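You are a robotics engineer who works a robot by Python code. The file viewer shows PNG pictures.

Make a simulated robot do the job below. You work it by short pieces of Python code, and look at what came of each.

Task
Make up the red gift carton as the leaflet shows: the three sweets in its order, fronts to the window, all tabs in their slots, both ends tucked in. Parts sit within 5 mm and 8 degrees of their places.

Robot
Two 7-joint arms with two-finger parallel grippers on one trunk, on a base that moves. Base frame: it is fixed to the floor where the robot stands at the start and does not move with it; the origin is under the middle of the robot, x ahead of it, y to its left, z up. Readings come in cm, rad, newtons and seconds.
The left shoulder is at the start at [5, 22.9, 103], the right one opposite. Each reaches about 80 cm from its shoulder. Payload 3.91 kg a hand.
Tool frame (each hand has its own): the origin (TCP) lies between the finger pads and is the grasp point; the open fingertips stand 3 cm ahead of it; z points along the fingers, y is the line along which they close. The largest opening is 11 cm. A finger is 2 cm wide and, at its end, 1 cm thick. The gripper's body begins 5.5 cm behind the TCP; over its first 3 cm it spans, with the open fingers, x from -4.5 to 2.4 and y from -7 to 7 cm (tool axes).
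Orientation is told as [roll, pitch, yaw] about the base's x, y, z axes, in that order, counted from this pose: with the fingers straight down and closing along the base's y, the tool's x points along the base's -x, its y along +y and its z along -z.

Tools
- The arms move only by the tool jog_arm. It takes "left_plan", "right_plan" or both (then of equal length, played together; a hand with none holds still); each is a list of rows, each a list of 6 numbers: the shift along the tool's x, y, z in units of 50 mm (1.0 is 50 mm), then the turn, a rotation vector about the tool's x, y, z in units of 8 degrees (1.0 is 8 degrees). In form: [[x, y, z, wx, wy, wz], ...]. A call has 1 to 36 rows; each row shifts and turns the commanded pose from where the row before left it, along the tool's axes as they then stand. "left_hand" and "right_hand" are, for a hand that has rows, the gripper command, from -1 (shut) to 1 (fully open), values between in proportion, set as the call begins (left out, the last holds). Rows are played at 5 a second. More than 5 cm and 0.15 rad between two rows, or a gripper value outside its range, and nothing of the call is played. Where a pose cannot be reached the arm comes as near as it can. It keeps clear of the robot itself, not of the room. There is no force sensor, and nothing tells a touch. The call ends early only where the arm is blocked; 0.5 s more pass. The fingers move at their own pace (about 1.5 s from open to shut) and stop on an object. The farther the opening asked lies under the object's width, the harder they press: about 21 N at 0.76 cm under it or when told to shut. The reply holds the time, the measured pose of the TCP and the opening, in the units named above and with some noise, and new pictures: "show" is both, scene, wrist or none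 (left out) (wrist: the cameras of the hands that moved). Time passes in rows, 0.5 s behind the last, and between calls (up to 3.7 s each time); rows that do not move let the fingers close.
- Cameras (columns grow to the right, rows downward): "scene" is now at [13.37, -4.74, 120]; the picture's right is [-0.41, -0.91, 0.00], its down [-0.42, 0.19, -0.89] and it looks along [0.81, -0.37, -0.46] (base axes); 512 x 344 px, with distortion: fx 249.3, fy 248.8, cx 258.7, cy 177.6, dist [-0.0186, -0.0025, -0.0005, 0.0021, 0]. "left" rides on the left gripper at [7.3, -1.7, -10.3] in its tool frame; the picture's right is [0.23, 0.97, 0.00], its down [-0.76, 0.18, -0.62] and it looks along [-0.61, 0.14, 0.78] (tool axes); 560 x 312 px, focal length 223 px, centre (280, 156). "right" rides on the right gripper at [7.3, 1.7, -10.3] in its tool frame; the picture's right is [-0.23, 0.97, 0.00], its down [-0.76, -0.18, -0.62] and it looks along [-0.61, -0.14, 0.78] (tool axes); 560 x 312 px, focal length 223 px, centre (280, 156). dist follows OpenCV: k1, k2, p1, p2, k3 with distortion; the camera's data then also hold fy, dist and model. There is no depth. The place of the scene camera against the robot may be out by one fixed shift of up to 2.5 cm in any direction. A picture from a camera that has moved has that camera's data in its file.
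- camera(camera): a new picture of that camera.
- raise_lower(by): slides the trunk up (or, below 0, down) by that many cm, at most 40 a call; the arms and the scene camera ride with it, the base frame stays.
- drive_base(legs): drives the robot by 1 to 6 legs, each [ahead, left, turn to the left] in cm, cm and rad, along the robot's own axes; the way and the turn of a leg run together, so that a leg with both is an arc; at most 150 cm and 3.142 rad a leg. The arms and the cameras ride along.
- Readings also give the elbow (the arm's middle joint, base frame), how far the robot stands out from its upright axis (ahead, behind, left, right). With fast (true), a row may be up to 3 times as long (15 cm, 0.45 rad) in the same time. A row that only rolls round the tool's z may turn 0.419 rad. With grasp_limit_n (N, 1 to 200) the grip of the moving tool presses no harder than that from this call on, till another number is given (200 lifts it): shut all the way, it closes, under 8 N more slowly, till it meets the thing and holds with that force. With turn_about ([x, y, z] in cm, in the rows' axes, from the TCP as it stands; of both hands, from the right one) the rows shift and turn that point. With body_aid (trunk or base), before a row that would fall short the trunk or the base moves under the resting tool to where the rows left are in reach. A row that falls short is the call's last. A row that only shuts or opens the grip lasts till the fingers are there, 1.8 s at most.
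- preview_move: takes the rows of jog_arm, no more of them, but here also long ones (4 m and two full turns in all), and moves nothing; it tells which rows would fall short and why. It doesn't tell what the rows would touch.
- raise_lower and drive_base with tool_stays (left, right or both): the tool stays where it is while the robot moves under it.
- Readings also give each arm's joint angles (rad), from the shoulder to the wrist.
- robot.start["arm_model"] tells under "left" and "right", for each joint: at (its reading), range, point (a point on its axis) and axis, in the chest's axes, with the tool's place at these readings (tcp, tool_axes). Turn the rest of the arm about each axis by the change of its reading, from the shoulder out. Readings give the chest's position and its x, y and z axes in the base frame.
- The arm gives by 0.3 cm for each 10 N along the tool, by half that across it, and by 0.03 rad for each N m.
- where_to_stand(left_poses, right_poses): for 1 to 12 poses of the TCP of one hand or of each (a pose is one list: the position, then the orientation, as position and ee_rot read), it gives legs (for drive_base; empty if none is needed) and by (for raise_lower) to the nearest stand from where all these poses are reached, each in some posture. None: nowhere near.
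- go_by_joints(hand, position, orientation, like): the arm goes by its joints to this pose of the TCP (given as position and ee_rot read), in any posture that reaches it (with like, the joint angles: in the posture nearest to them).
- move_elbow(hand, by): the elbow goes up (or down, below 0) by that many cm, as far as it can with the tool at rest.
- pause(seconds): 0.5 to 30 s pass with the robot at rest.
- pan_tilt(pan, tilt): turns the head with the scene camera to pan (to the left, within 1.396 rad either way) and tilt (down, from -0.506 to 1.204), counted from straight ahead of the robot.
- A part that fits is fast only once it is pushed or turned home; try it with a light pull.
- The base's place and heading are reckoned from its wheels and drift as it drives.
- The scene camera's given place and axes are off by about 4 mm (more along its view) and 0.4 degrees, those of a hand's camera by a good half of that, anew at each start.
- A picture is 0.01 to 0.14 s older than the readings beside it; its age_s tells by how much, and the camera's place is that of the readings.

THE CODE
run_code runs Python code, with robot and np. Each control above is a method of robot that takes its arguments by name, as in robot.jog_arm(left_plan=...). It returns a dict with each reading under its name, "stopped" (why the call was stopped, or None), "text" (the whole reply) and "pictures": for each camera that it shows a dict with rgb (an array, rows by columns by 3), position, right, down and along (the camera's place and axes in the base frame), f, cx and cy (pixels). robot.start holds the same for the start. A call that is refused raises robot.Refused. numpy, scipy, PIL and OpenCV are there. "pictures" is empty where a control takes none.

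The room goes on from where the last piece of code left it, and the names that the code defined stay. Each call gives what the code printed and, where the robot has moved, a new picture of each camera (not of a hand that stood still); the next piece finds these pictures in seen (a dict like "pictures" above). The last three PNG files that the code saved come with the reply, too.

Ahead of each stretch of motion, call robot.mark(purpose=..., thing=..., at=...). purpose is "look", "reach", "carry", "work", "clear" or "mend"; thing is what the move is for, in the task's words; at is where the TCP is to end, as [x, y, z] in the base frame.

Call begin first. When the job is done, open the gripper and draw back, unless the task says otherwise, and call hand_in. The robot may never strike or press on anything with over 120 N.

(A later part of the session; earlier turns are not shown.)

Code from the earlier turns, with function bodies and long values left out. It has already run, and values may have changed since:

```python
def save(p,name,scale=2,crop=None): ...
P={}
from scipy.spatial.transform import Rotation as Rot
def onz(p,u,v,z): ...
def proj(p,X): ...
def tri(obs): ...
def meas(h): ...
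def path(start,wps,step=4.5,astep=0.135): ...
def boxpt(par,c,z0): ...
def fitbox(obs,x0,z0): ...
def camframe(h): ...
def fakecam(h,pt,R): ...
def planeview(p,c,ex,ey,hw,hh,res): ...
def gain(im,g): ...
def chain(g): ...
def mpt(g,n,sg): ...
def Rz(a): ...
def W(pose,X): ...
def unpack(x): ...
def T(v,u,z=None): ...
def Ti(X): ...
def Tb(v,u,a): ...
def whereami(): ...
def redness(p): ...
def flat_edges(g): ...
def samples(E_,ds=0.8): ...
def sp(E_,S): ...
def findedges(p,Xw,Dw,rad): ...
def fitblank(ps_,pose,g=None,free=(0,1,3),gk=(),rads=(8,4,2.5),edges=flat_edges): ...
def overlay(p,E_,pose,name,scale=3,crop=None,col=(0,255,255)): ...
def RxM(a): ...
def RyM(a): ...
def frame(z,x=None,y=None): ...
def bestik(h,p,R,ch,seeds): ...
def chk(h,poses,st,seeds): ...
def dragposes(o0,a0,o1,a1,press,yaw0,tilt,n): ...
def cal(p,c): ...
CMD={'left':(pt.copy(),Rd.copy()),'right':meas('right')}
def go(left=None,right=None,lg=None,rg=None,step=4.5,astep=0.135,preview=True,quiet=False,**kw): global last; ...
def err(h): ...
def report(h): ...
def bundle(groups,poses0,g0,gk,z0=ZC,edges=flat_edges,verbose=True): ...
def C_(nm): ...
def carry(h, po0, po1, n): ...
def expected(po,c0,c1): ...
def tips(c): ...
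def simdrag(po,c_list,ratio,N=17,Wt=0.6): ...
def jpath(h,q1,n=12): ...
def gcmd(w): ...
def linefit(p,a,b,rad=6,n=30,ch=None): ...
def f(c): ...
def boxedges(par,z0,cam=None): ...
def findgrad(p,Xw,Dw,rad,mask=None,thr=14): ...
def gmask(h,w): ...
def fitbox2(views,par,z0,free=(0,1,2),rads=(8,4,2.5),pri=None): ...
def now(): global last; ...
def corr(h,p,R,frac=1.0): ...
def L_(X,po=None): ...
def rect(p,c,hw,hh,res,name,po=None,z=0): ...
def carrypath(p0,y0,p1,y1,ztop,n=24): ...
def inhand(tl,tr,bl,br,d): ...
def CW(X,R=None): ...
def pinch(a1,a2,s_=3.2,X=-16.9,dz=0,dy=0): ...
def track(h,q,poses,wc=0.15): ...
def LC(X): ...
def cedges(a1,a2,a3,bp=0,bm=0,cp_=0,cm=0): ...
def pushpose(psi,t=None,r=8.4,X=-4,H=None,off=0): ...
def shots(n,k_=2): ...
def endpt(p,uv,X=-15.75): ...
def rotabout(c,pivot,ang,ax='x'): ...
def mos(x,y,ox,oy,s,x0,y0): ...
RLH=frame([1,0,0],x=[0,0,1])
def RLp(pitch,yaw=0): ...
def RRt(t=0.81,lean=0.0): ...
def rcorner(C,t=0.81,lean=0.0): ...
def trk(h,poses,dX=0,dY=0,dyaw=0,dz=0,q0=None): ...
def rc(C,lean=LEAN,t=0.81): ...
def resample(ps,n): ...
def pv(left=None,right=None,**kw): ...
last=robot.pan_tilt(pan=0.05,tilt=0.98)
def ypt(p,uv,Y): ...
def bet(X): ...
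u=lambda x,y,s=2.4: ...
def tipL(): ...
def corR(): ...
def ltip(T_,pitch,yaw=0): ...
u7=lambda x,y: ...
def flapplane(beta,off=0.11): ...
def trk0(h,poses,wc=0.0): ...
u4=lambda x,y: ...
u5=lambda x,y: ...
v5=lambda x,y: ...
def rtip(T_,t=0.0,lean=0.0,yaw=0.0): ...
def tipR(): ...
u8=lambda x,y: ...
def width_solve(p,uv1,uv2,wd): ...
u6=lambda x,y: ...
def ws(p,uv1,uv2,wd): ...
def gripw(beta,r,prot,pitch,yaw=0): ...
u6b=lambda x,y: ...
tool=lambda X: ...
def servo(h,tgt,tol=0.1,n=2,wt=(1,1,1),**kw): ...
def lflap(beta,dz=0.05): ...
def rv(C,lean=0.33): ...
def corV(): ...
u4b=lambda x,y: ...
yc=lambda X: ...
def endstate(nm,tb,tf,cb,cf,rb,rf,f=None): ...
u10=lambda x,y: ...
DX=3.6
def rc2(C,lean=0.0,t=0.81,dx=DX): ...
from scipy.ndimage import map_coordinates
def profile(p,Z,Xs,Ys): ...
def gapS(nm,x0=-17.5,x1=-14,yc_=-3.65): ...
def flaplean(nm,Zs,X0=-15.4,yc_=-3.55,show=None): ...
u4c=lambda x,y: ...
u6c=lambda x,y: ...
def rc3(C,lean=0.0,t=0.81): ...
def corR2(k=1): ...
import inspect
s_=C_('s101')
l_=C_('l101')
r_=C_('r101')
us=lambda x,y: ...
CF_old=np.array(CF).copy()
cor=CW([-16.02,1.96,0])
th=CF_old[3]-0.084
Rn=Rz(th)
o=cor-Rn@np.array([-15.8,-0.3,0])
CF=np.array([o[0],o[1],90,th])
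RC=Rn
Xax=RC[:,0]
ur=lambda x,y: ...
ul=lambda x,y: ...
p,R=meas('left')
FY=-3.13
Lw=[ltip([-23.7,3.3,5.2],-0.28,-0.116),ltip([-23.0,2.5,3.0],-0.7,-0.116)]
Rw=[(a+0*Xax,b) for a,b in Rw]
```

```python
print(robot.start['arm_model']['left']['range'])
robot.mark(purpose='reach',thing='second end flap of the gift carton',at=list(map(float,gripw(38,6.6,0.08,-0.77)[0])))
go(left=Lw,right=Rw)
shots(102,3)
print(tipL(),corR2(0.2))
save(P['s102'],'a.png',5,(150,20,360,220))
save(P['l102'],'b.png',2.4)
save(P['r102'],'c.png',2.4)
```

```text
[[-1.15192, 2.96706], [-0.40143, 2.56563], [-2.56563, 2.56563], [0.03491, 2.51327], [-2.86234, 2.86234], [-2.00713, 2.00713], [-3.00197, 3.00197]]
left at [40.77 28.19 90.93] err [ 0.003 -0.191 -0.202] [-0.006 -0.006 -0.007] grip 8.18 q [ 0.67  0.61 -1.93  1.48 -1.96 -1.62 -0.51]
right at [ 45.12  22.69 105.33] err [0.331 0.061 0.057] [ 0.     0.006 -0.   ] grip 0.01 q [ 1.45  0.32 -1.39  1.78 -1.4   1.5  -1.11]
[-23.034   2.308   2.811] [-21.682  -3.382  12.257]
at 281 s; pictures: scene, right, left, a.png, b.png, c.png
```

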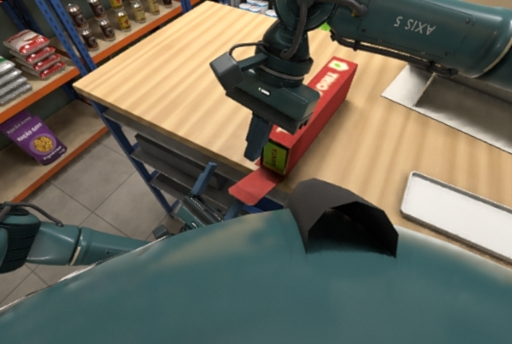

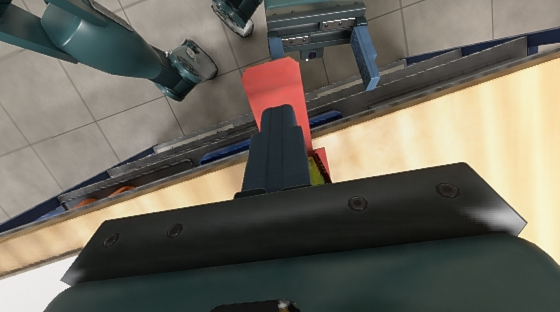

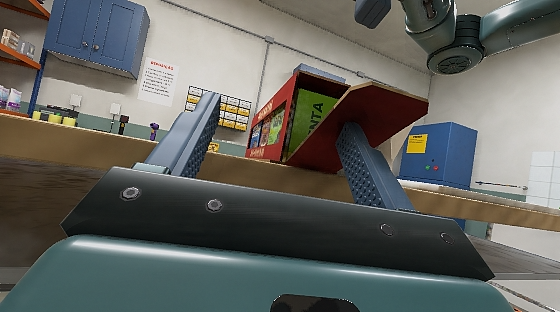

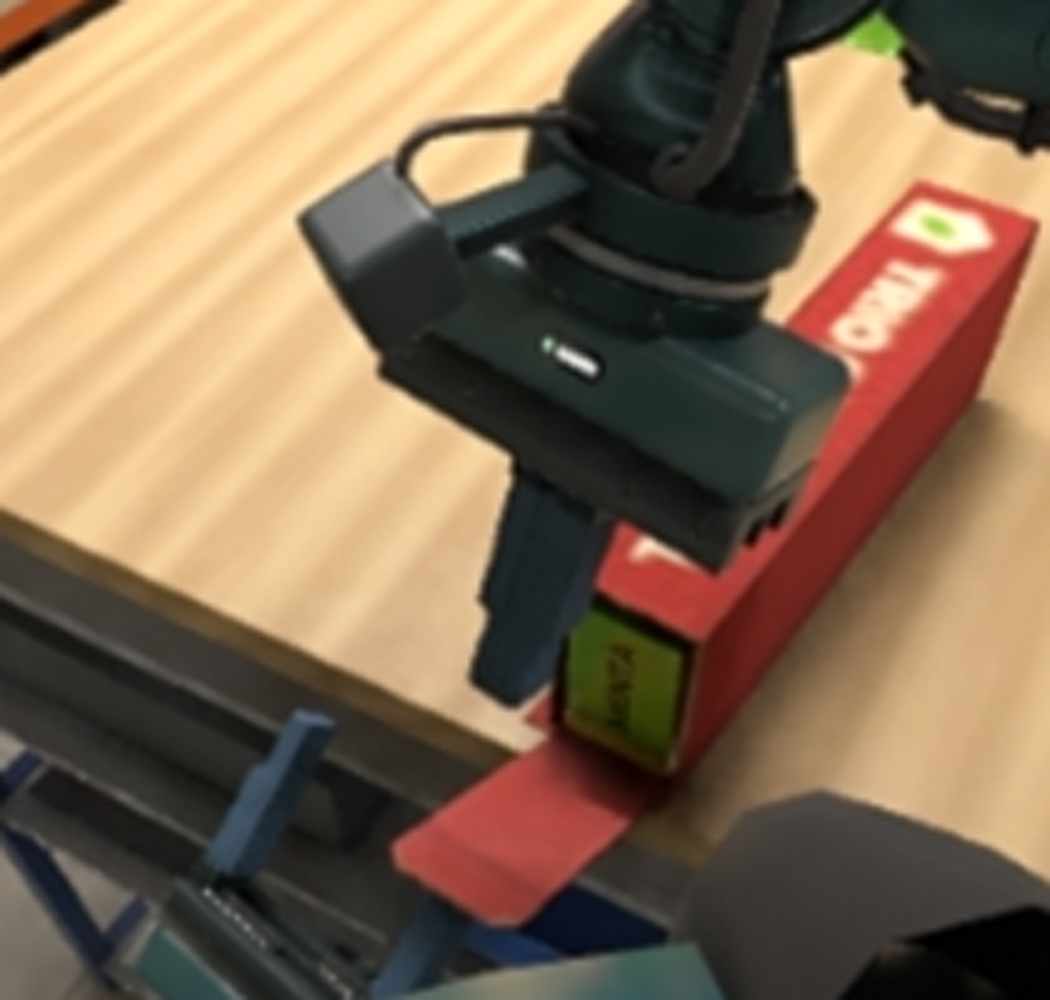

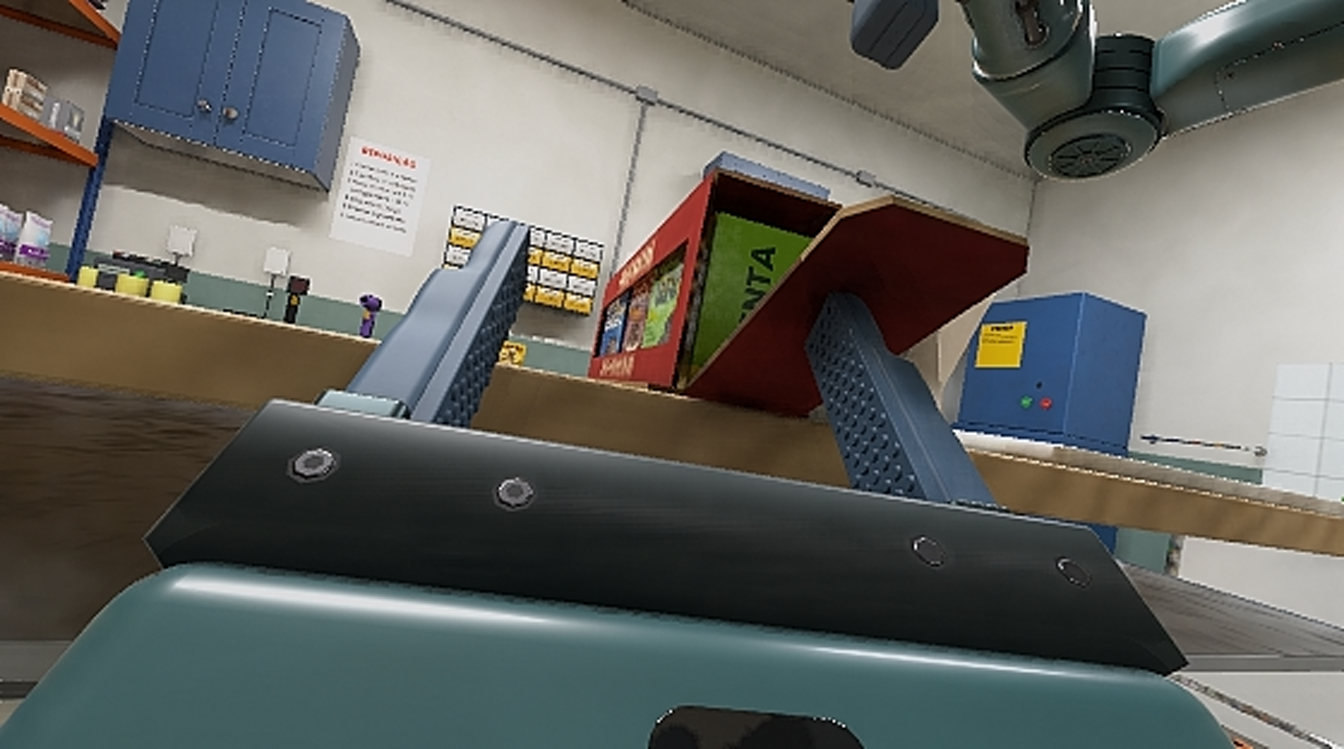

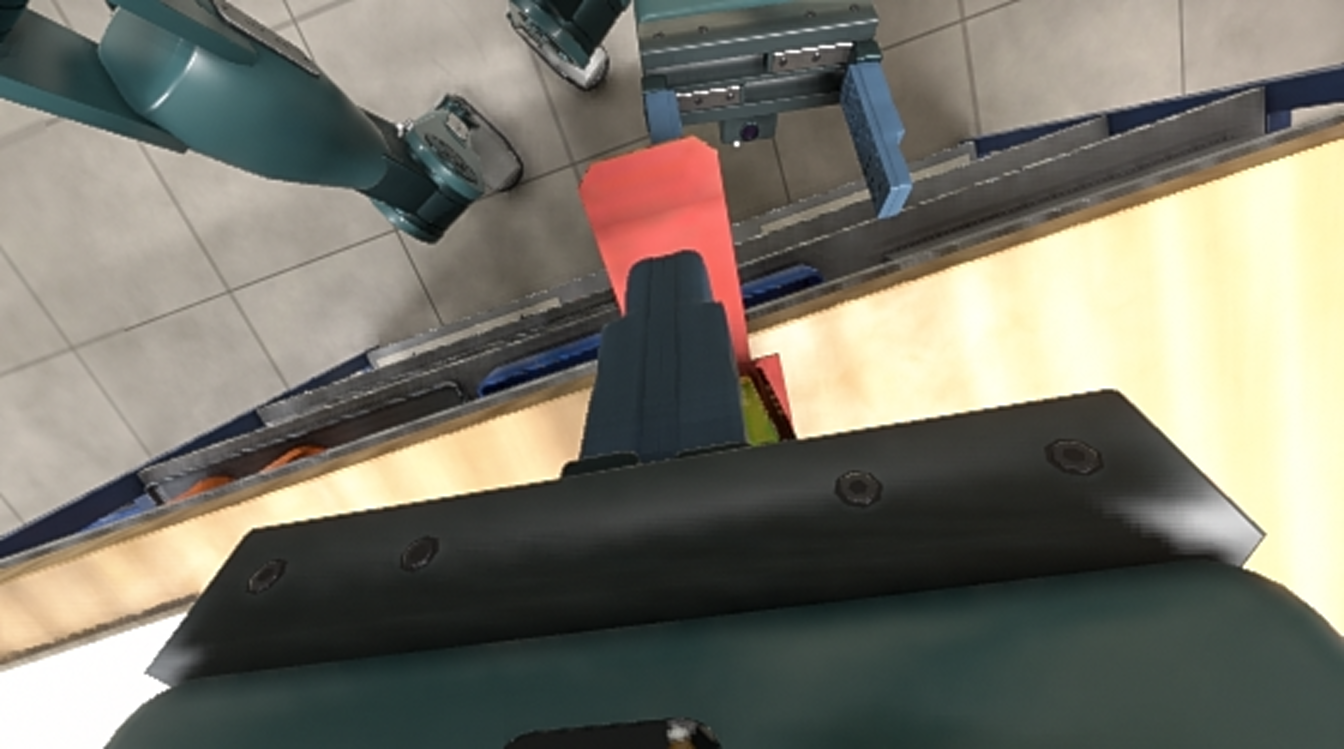

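```python
s_=C_('s102');l_=C_('l102');r_=C_('r102')
for nm,obs in dict(tipP=[(l_,*u(891,197)),(r_,*u(694,136))],tipM=[(l_,*u(1027,238)),(r_,*u(591,165))],cham=[(l_,*u(838,210)),(r_,*u(718,151))],crease=[(l_,*u(803,252)),(r_,*u(724,199))]).items():
    X,e=tri(obs);print(nm,LC(X),np.round(e,2),bet(LC(X)))
print('lip',LC(onz(r_,*u(778,353),90.22)),'root',LC(onz(r_,*u(750,360),90.25)))
print('scene lip',LC(onz(s_,*us(525,720),90.22)),'top -Y',LC(onz(s_,*us(704,640),100.05)),'far',LC(onz(s_,*us(918,181),100.05)),LC(onz(s_,*us(1038,219),100.05)))
p,R=meas('left');print([ (LC(p+R@[x,y,2.95]).round(2),bet(LC(p+R@[x,y,2.95]))) for y in(-4.09,4.09,5.09) for x in(-1,1)])
save(gain(P['l102']['rgb'],1.6),'a.png',7,(270,60,440,190))
```

```text
tipP [-27.286  -1.104   5.024] [0.07 0.07] [23.91 12.13]
tipM [-27.19   -5.153   5.175] [0.02 0.02] [24.75 12.1 ]
cham [-26.549  -0.301   4.745] [0.07 0.07] [24.12 11.34]
crease [-24.746  -0.458   4.228] [0.13 0.13] [25.73  9.49]
lip [-16.276   1.186   0.22 ] root [-16.279  -0.339   0.25 ]
scene lip [-16.032   0.615   0.22 ] top -Y [-15.526  -6.969  10.05 ] far [16.004 -0.646 10.05 ] [16.247 -6.748 10.05 ]
[(array([-21.85,   6.28,   2.06]), array([19.  ,  5.98])), (array([-23.14,   6.45,   3.58]), array([26.56,  7.76])), (array([-22.85,  -1.84,   2.11]), array([16.71,  6.95])), (array([-24.14,  -1.67,   3.63]), array([23.91,  8.69])), (array([-22.98,  -2.83,   2.11]), array([16.47,  7.07])), (array([-24.26,  -2.66,   3.64]), array([23.62,  8.8 ]))]
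at 281 s; pictures: a.png
```

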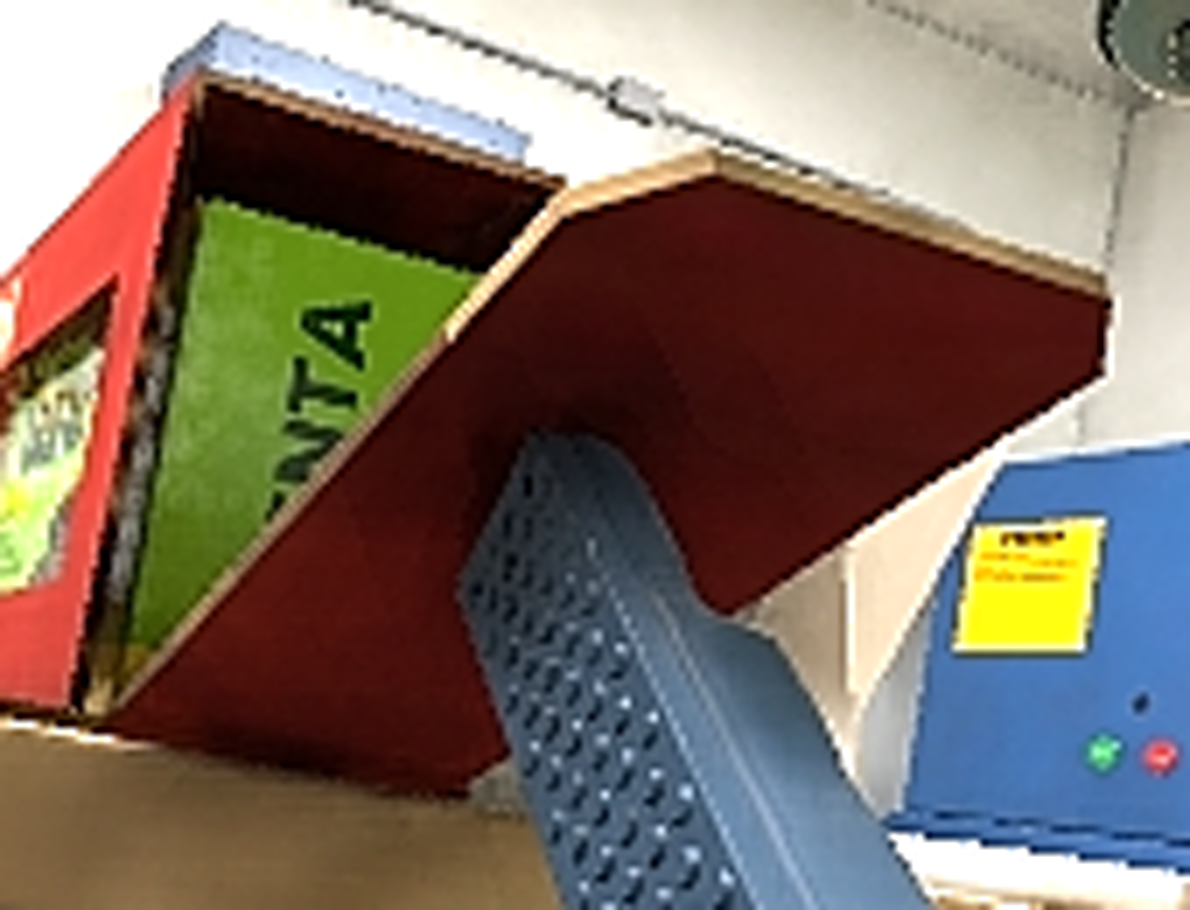

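```python
FY=-3.15
Lw=[ltip([-22.9,1.2,1.7],-0.9,-0.08),gripw(19,6.6,-1.0,-1.05)]
trk0('left',Lw+[gripw(19,6.6,0.08,-1.1),gripw(12,6.6,0.08,-1.2)])
pv(left=Lw+[gripw(19,6.6,0.08,-1.1),gripw(45,6.6,0.08,-0.65),gripw(70,6.6,0.08,-0.21),gripw(90,6.6,0.08,0.14)])
```

```text
[-24.7   1.3  -0.6] [ 0.61  0.44 -1.88  1.22 -2.02 -1.82 -0.47] e 0.00 elb [-51.2  15.    7.5] wr [-36.5   2.3 -15.5]
   [-24.2  -3.2  -1.1] [ 0.54  0.24 -1.83  1.02 -2.07 -1.96 -0.55] e 0.00 elb [-48.7   9.7   5.1] wr [-33.7  -3.2 -17.6]
   [-23.7  -3.1  -0.2] [ 0.55  0.23 -1.82  1.01 -2.09 -1.98 -0.55] e 0.00 elb [-48.    9.5   5.2] wr [-32.3  -3.2 -17.1]
   [-23.7  -3.2  -1. ] [ 0.38  0.13 -1.42  0.81 -2.41 -1.98 -0.36] e 0.00 elb [-49.8   5.    2.9] wr [-30.6  -3.2 -18.7]
16 every row is in reach
at 281 s; pictures: scene
```

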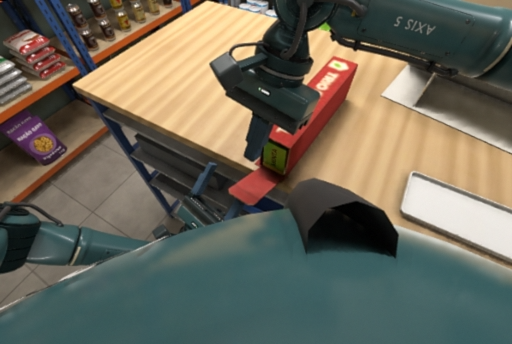

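```python
Lw=[ltip([-22.9,1.2,1.7],-0.88,-0.08),gripw(19,6.6,-0.9,-1.02)]
robot.mark(purpose='reach',thing='second end flap of the gift carton',at=list(map(float,gripw(20,6.6,0.08,-1.05)[0])))
go(left=Lw)
shots(103,3)
print(tipL(),corR2(0.2))
save(P['s103'],'a.png',5,(150,20,360,220))
save(gain(P['l103']['rgb'],1.3),'b.png',2.4)
save(P['r103'],'c.png',6,(200,0,400,190))
```

```text
left at [42.64 22.2  88.73] err [ 0.114 -0.461 -0.308] [-0.002 -0.003 -0.002] grip 8.18 q [ 0.47  0.26 -1.7   1.04 -2.17 -1.87 -0.52]
[-22.681  -3.619   1.205] [-21.719  -3.357  12.257]
at 282 s; pictures: scene, left, a.png, b.png, c.png
```

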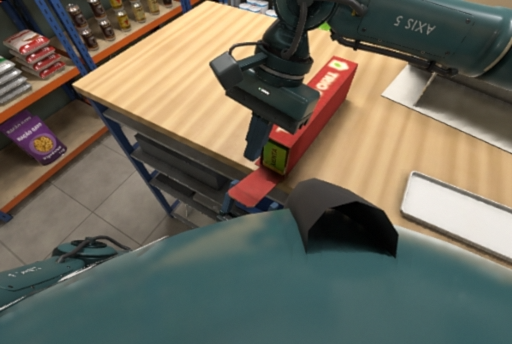

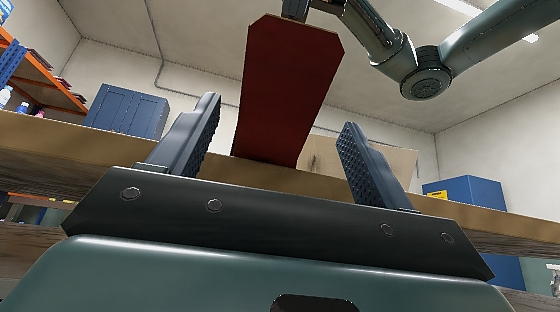

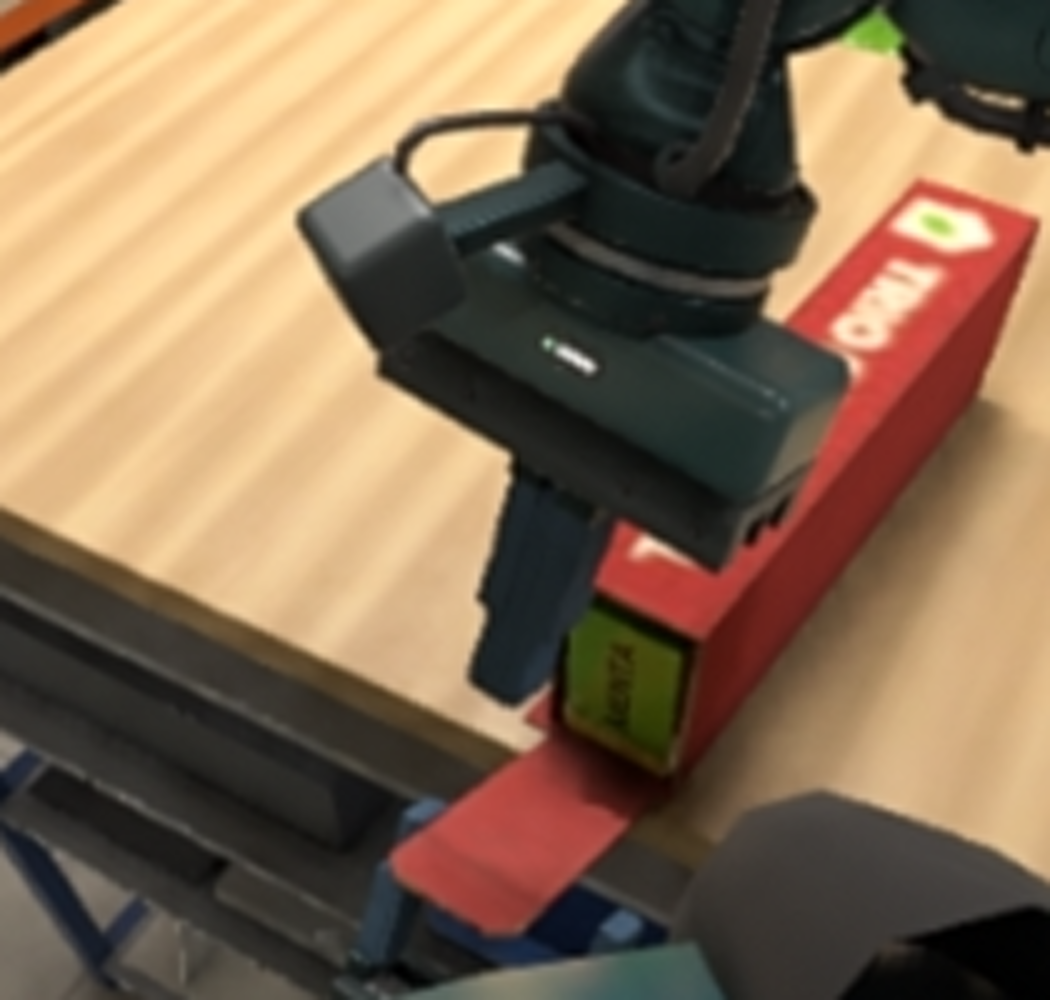

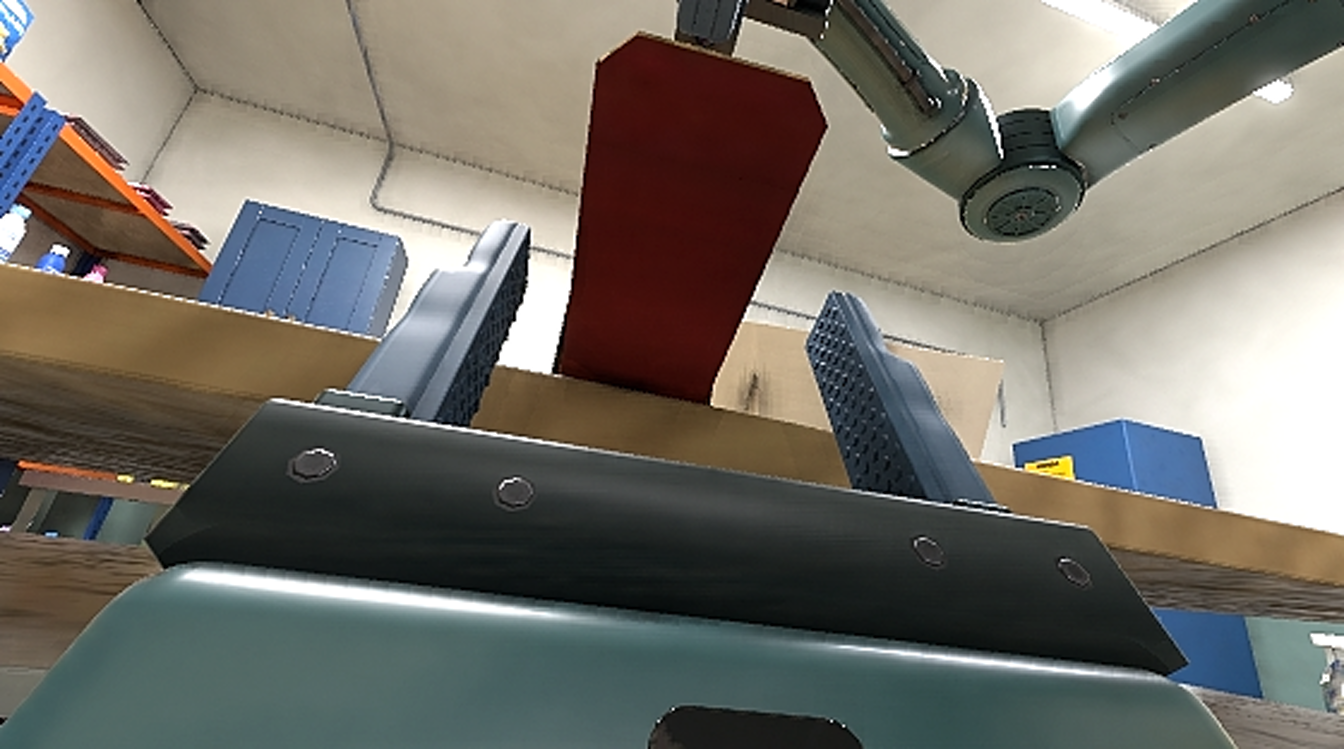

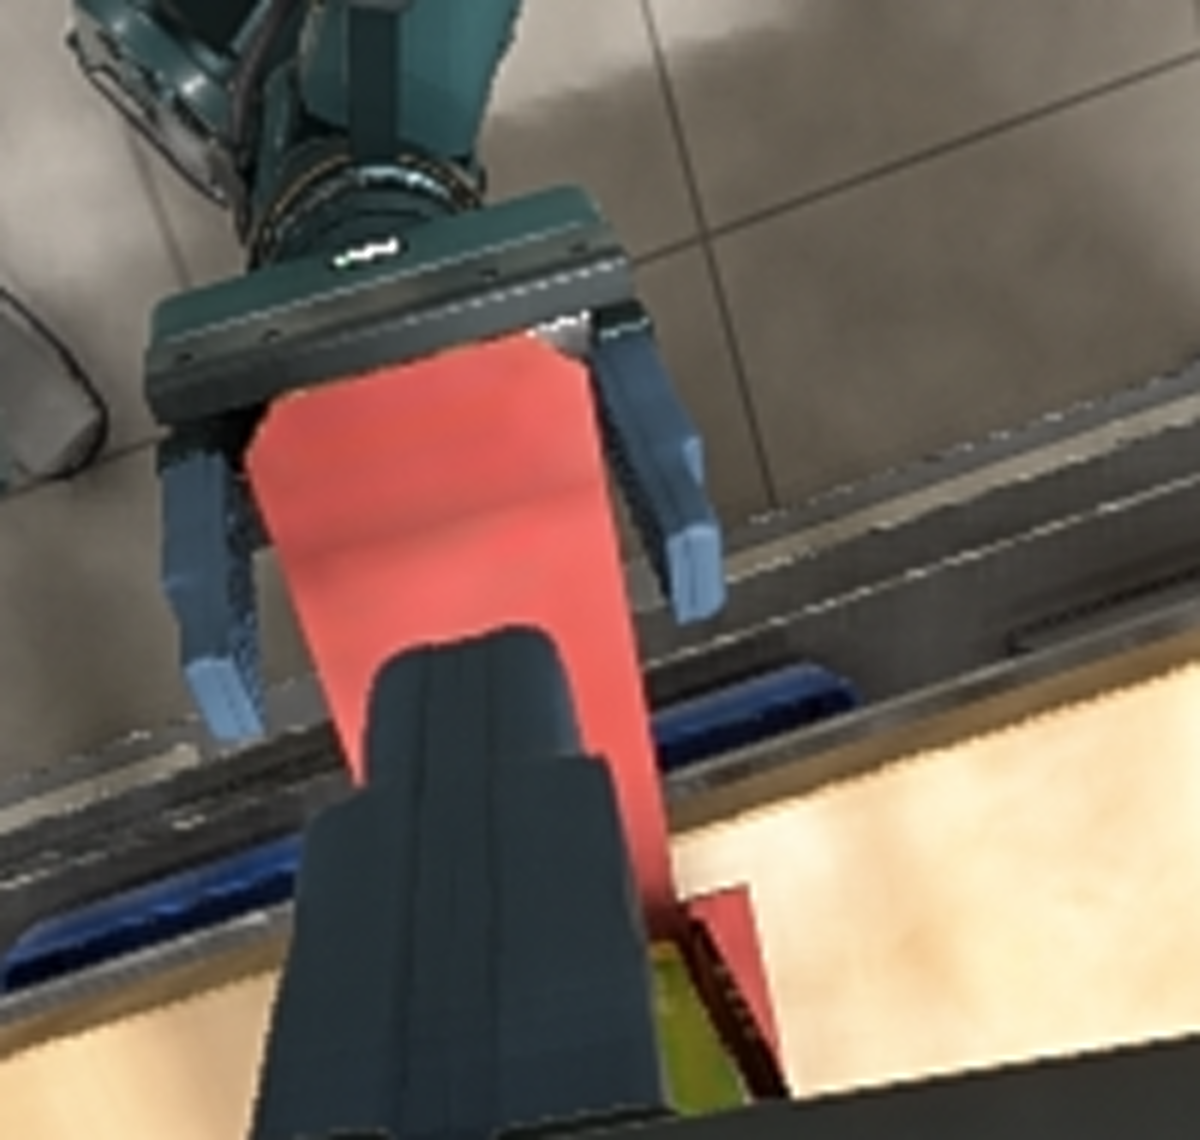

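```python
s_=C_('s103');l_=C_('l103');r_=C_('r103')
ur=lambda x,y:mos(x,y,0,0,6,200,0)
p,R=meas('left')
for nm,obs in dict(tipP=[(l_,*u(637,35)),(r_,*ur(530,333))],tipM=[(l_,*u(810,79)),(r_,*ur(275,396))],chamP=[(l_,*u(596,65)),(r_,*ur(587,365))],chamM=[(l_,*u(828,126)),(r_,*ur(245,455))]).items():
    X,e=tri(obs);print(nm,LC(X),np.round(e,2),bet(LC(X)),'tool',(R.T@(X-p)).round(2))
a,b=ws(l_,u(596,65),u(828,126),5.62);print('ws cham',a,b,bet(a),tool(a),tool(b))
a,b=ws(l_,u(559,373),u(710,404),5.62);print('ws low',a,b,bet(a),tool(a),tool(b))
# fingertips in right camera
for nm,obs in dict(fP=[(l_,*u(529,225)),(r_,*ur(670,533))],fM=[(l_,*u(831,293)),(r_,*ur(230,655))],fM2=[(l_,*u(806,342)),(r_,*ur(265,733))]).items():
    X,e=tri(obs);print(nm,LC(X),np.round(e,2),bet(LC(X)),'tool',(R.T@(X-p)).round(2))
print('lip',LC(onz(r_,*ur(748,883),90.22)),'root',LC(onz(r_,*ur(674,900),90.25)))
save(gain(P['l103']['rgb'],1.8),'a.png',6,(190,0,390,180))
```

```text
tipP [-27.411  -1.273   4.582] [0.22 0.22] [21.75 12.07] tool [ 5.8  -2.33  3.32]
tipM [-27.609  -5.28    4.318] [0.07 0.07] [20.25 12.16] tool [5.82 1.68 2.99]
chamP [-26.736  -0.481   4.247] [0.23 0.23] [21.44 11.32] tool [ 5.05 -3.12  3.39]
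chamM [-26.903  -6.065   3.92 ] [0.07 0.07] [19.6  11.36] tool [5.01 2.46 3.02]
ws cham [-26.55  -0.69   4.36] [-26.56  -6.31   4.37] [22.32 11.19] [ 4.95 -2.92  3.58] [4.95 2.7  3.58]
ws low [-17.39  -0.68   0.09] [-17.34  -6.29  -0.04] [-0.96  1.19] [-5.09 -2.95  4.71] [-5.21  2.66  4.62]
fP [-23.729   0.631   1.774] [0.24 0.24] [12.47  7.71] tool [ 1.2  -4.25  2.84]
fM [-23.714  -7.76    1.602] [0.1 0.1] [11.23  7.66] tool [1.08 4.14 2.7 ]
fM2 [-22.045  -7.754   0.814] [0.16 0.16] [6.87 5.89] tool [-0.76  4.13  2.89]
lip [-16.302   1.25    0.22 ] root [-16.337  -0.355   0.25 ]
at 282 s; pictures: a.png
```

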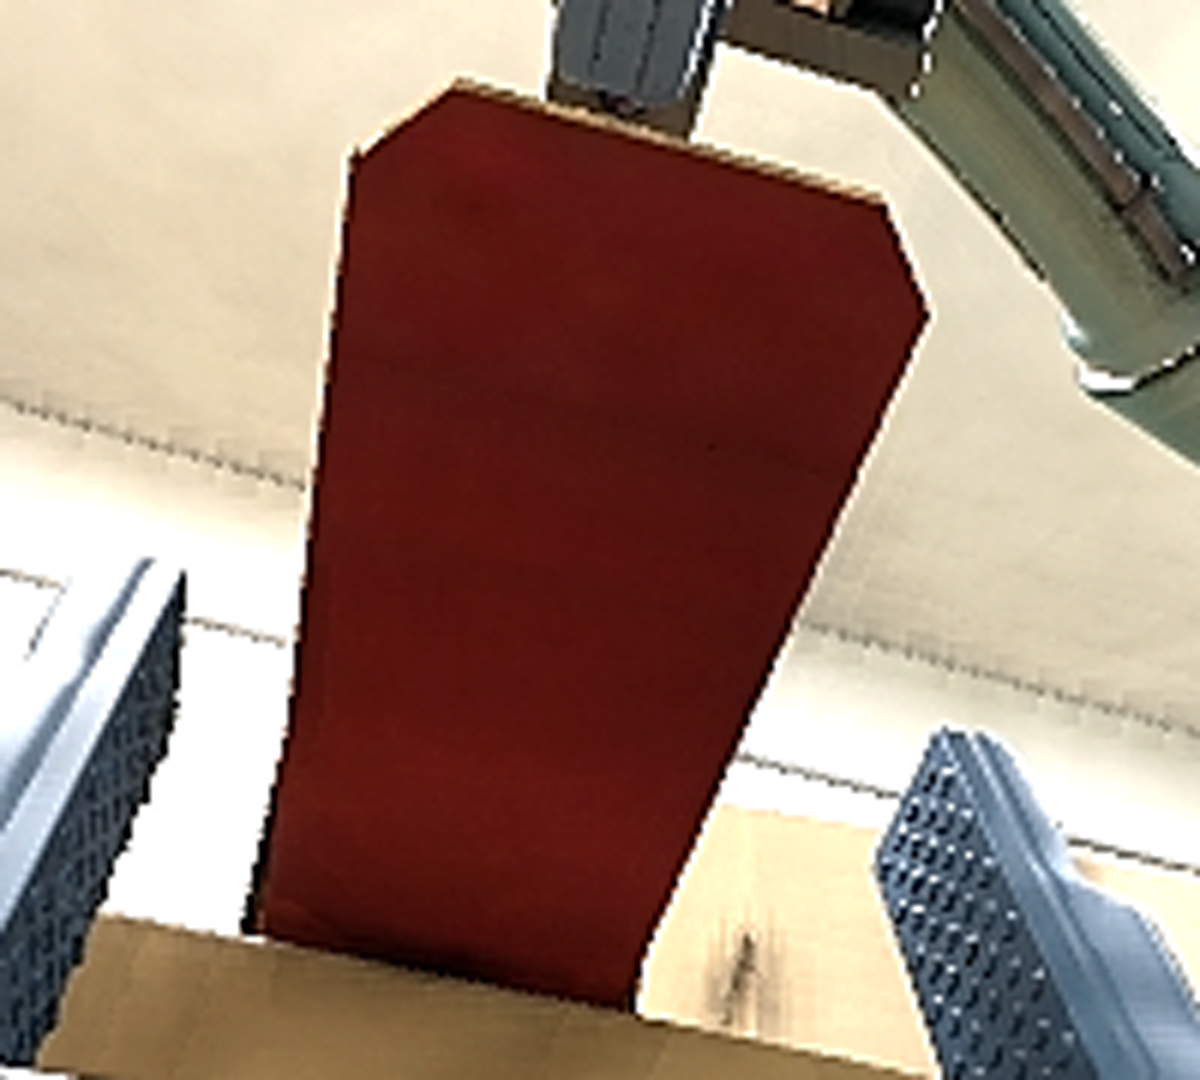

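```python
FY=-3.33
G=gripw(21.5,6.6,0.08,-1.06)
robot.mark(purpose='reach',thing='second end flap of the gift carton',at=list(map(float,G[0])))
CMD['left']=meas('left');go(left=[G],lg=gcmd(7.0))
shots(104,3)
p,R=meas('left');print(tipL(),bet(tipL()),R.T@(p-G[0]))
save(gain(P['l104']['rgb'],1.8),'a.png',6,(190,0,390,180))
save(P['r104'],'c.png',6,(200,0,400,190))
```

```text
left at [43.19 22.62 90.11] err [ 0.116  0.065 -0.062] [-0.003  0.001 -0.002] grip 7.0 q [ 0.45  0.28 -1.62  1.08 -2.23 -1.84 -0.51]
[-22.169  -3.277   2.638] [22.95  6.48] [-0.138 -0.049  0.006]
at 283 s; pictures: scene, left, a.png, c.png
```

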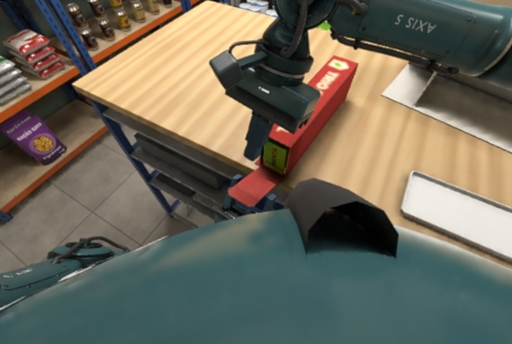

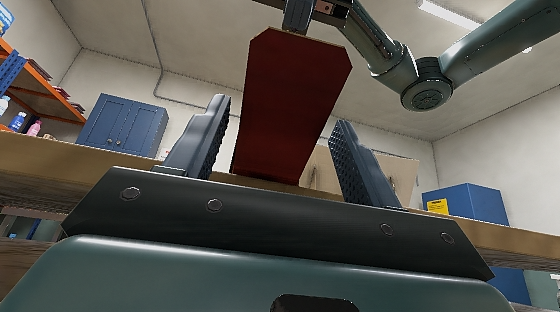

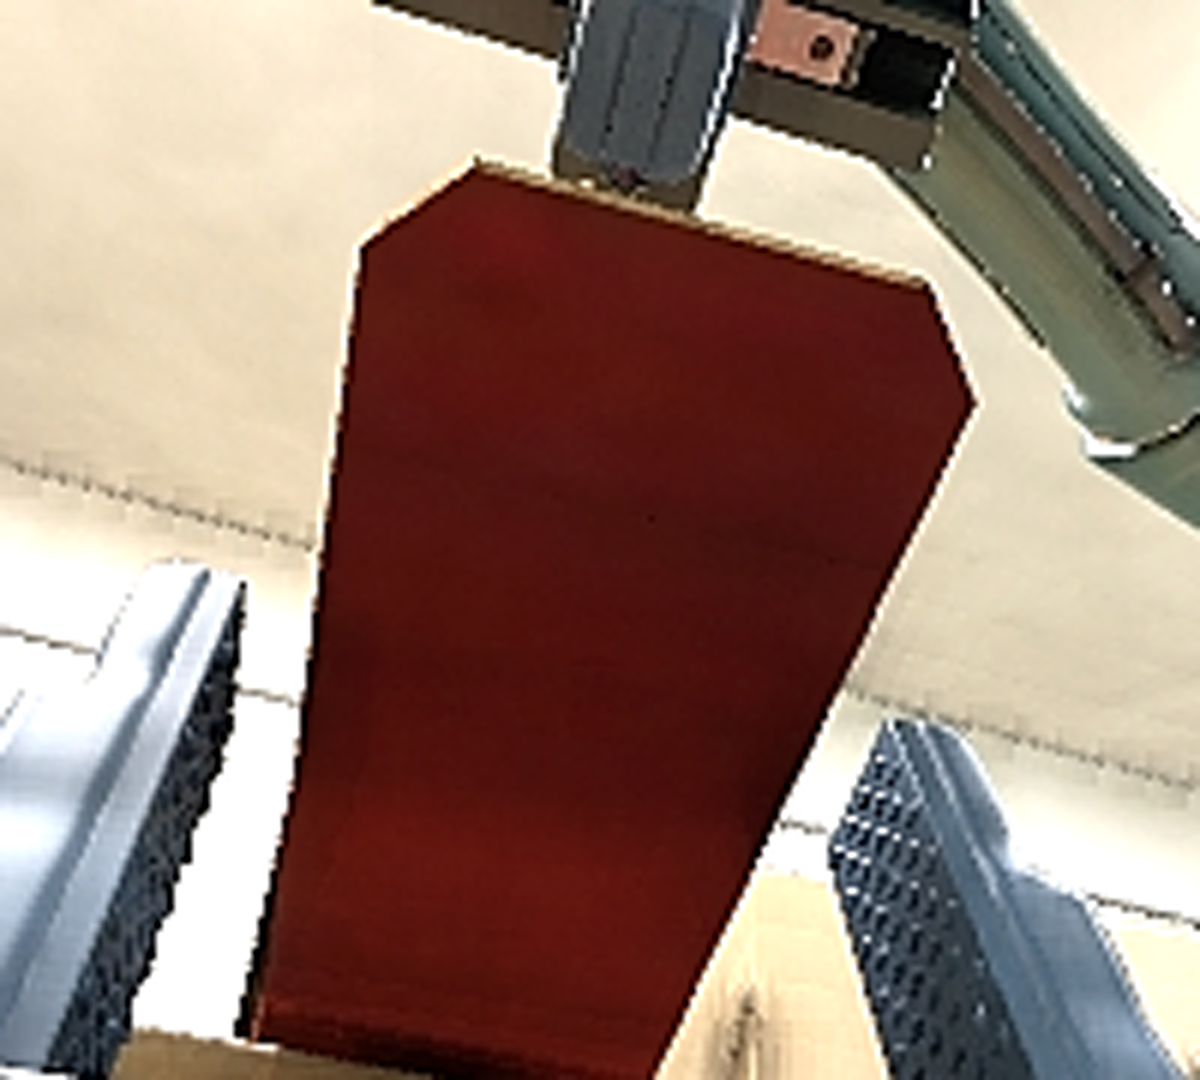

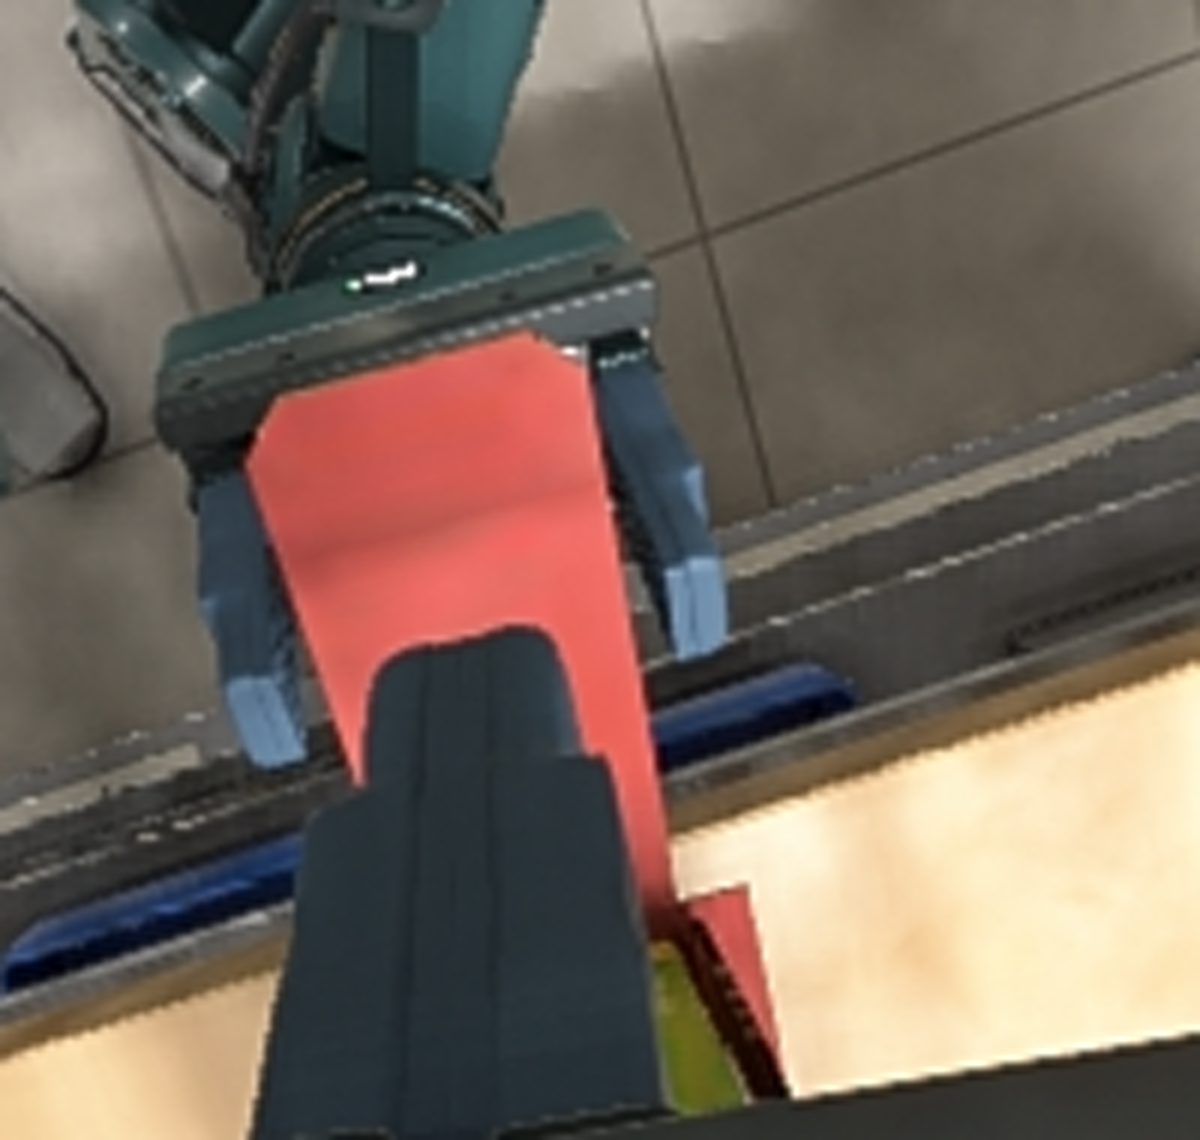

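```python
def flapdepth(nm,xs=(4.2,3,2,1,0,-1,-2,-3),z0=2.7):
    l=C_(nm);p,R=meas('left');im=l['rgb'].astype(float);cam=R.T@(l['position']-p);ys=np.arange(-3.6,3.8,0.01)
    for x in xs:
        acc=0
        for dx in np.linspace(-0.2,0.2,7):
            uv=proj(l,p+np.c_[np.full_like(ys,x+dx),ys,np.full_like(ys,z0)]@R.T);acc=acc+map_coordinates(im[...,1],[uv[:,1],uv[:,0]],order=3)/7
        g=np.gradient(acc)
        def pk(sig,lo,hi):
            m=(ys>lo)&(ys<hi);s=np.clip(sig[m],0,None);s=np.clip(s-0.5*s.max(),0,None);return (ys[m]*s).sum()/s.sum()
        a=pk(-g,-3.1,-2.2);b=pk(g,2.5,3.35);k=5.62/(b-a)
        q=cam+(np.array([x,(a+b)/2,z0])-cam)*k
        print('x %.2f yc %.2f z %.2f'%tuple(q),LC(p+R@q).round(2),bet(LC(p+R@q)))
flapdepth('l104')
l_=C_('l104');ul=lambda x,y:mos(x,y,0,0,6,190,0)
a,b=ws(l_,ul(245,583),ul(890,720),7.0);print('tips',tool(a),tool(b))
```

```text
x 4.29 yc 0.17 z 2.33 [-26.19  -3.43   4.24] [22.46 10.81]
x 3.07 yc 0.16 z 2.48 [-25.05  -3.43   3.78] [22.53  9.58]
x 2.05 yc 0.15 z 2.59 [-24.1   -3.42   3.37] [22.42  8.55]
x 0.98 yc 0.14 z 2.74 [-23.11  -3.42   2.98] [22.54  7.48]
x -0.10 yc 0.14 z 2.88 [-22.09  -3.42   2.57] [22.66  6.38]
x -1.20 yc 0.14 z 3.01 [-21.07  -3.42   2.15] [22.69  5.28]
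x -2.20 yc 0.06 z 2.98 [-20.21  -3.35   1.63] [20.7   4.29]
x -3.19 yc -0.01 z 2.94 [-19.37  -3.27   1.11] [17.52  3.32]
tips [ 1.23 -3.37  2.66] [1.22 3.63 2.66]
at 283 s; pictures: none, as the robot has not moved
```

```python
p,R=meas('left');G=(p+R@[0,-0.02,0.2],R)
CMD['left']=(p,R);go(left=[G])
p2,R2=meas('left');d=R.T@(p2-p);print(d)
if 0.1<d[2]<0.33 and abs(d[1])<0.2:
    last=robot.jog_arm(left_plan=[[0]*6],left_hand=-1,grasp_limit_n=200);print(last['left_grip_width'])
shots(105,3)
p,R=meas('left');print(tipL(),bet(tipL()))
save(gain(P['l105']['rgb'],1.8),'a.png',6,(190,0,390,180))
save(P['r105'],'c.png',6,(200,0,400,190))
flapdepth('l105',(4.2,3,2,-2))
```

```text
left at [43.24 22.89 90.46] err [-0.044  0.236  0.176] [-0.    -0.003  0.   ] grip 7.0 q [ 0.46  0.28 -1.62  1.09 -2.23 -1.84 -0.51]
[ 0.097 -0.26   0.348]
[-22.09   -3.013   2.992] [26.07  6.56]
x 4.29 yc 0.32 z 2.31 [-26.12  -3.32   4.57] [24.22 10.88]
x 3.16 yc 0.33 z 2.19 [-25.2   -3.34   3.91] [22.9   9.77]
x 2.16 yc 0.33 z 2.29 [-24.28  -3.33   3.51] [22.84  8.77]
x -1.94 yc 0.23 z 2.62 [-20.53  -3.25   1.8 ] [21.3   4.65]
at 284 s; pictures: scene, a.png, c.png
```

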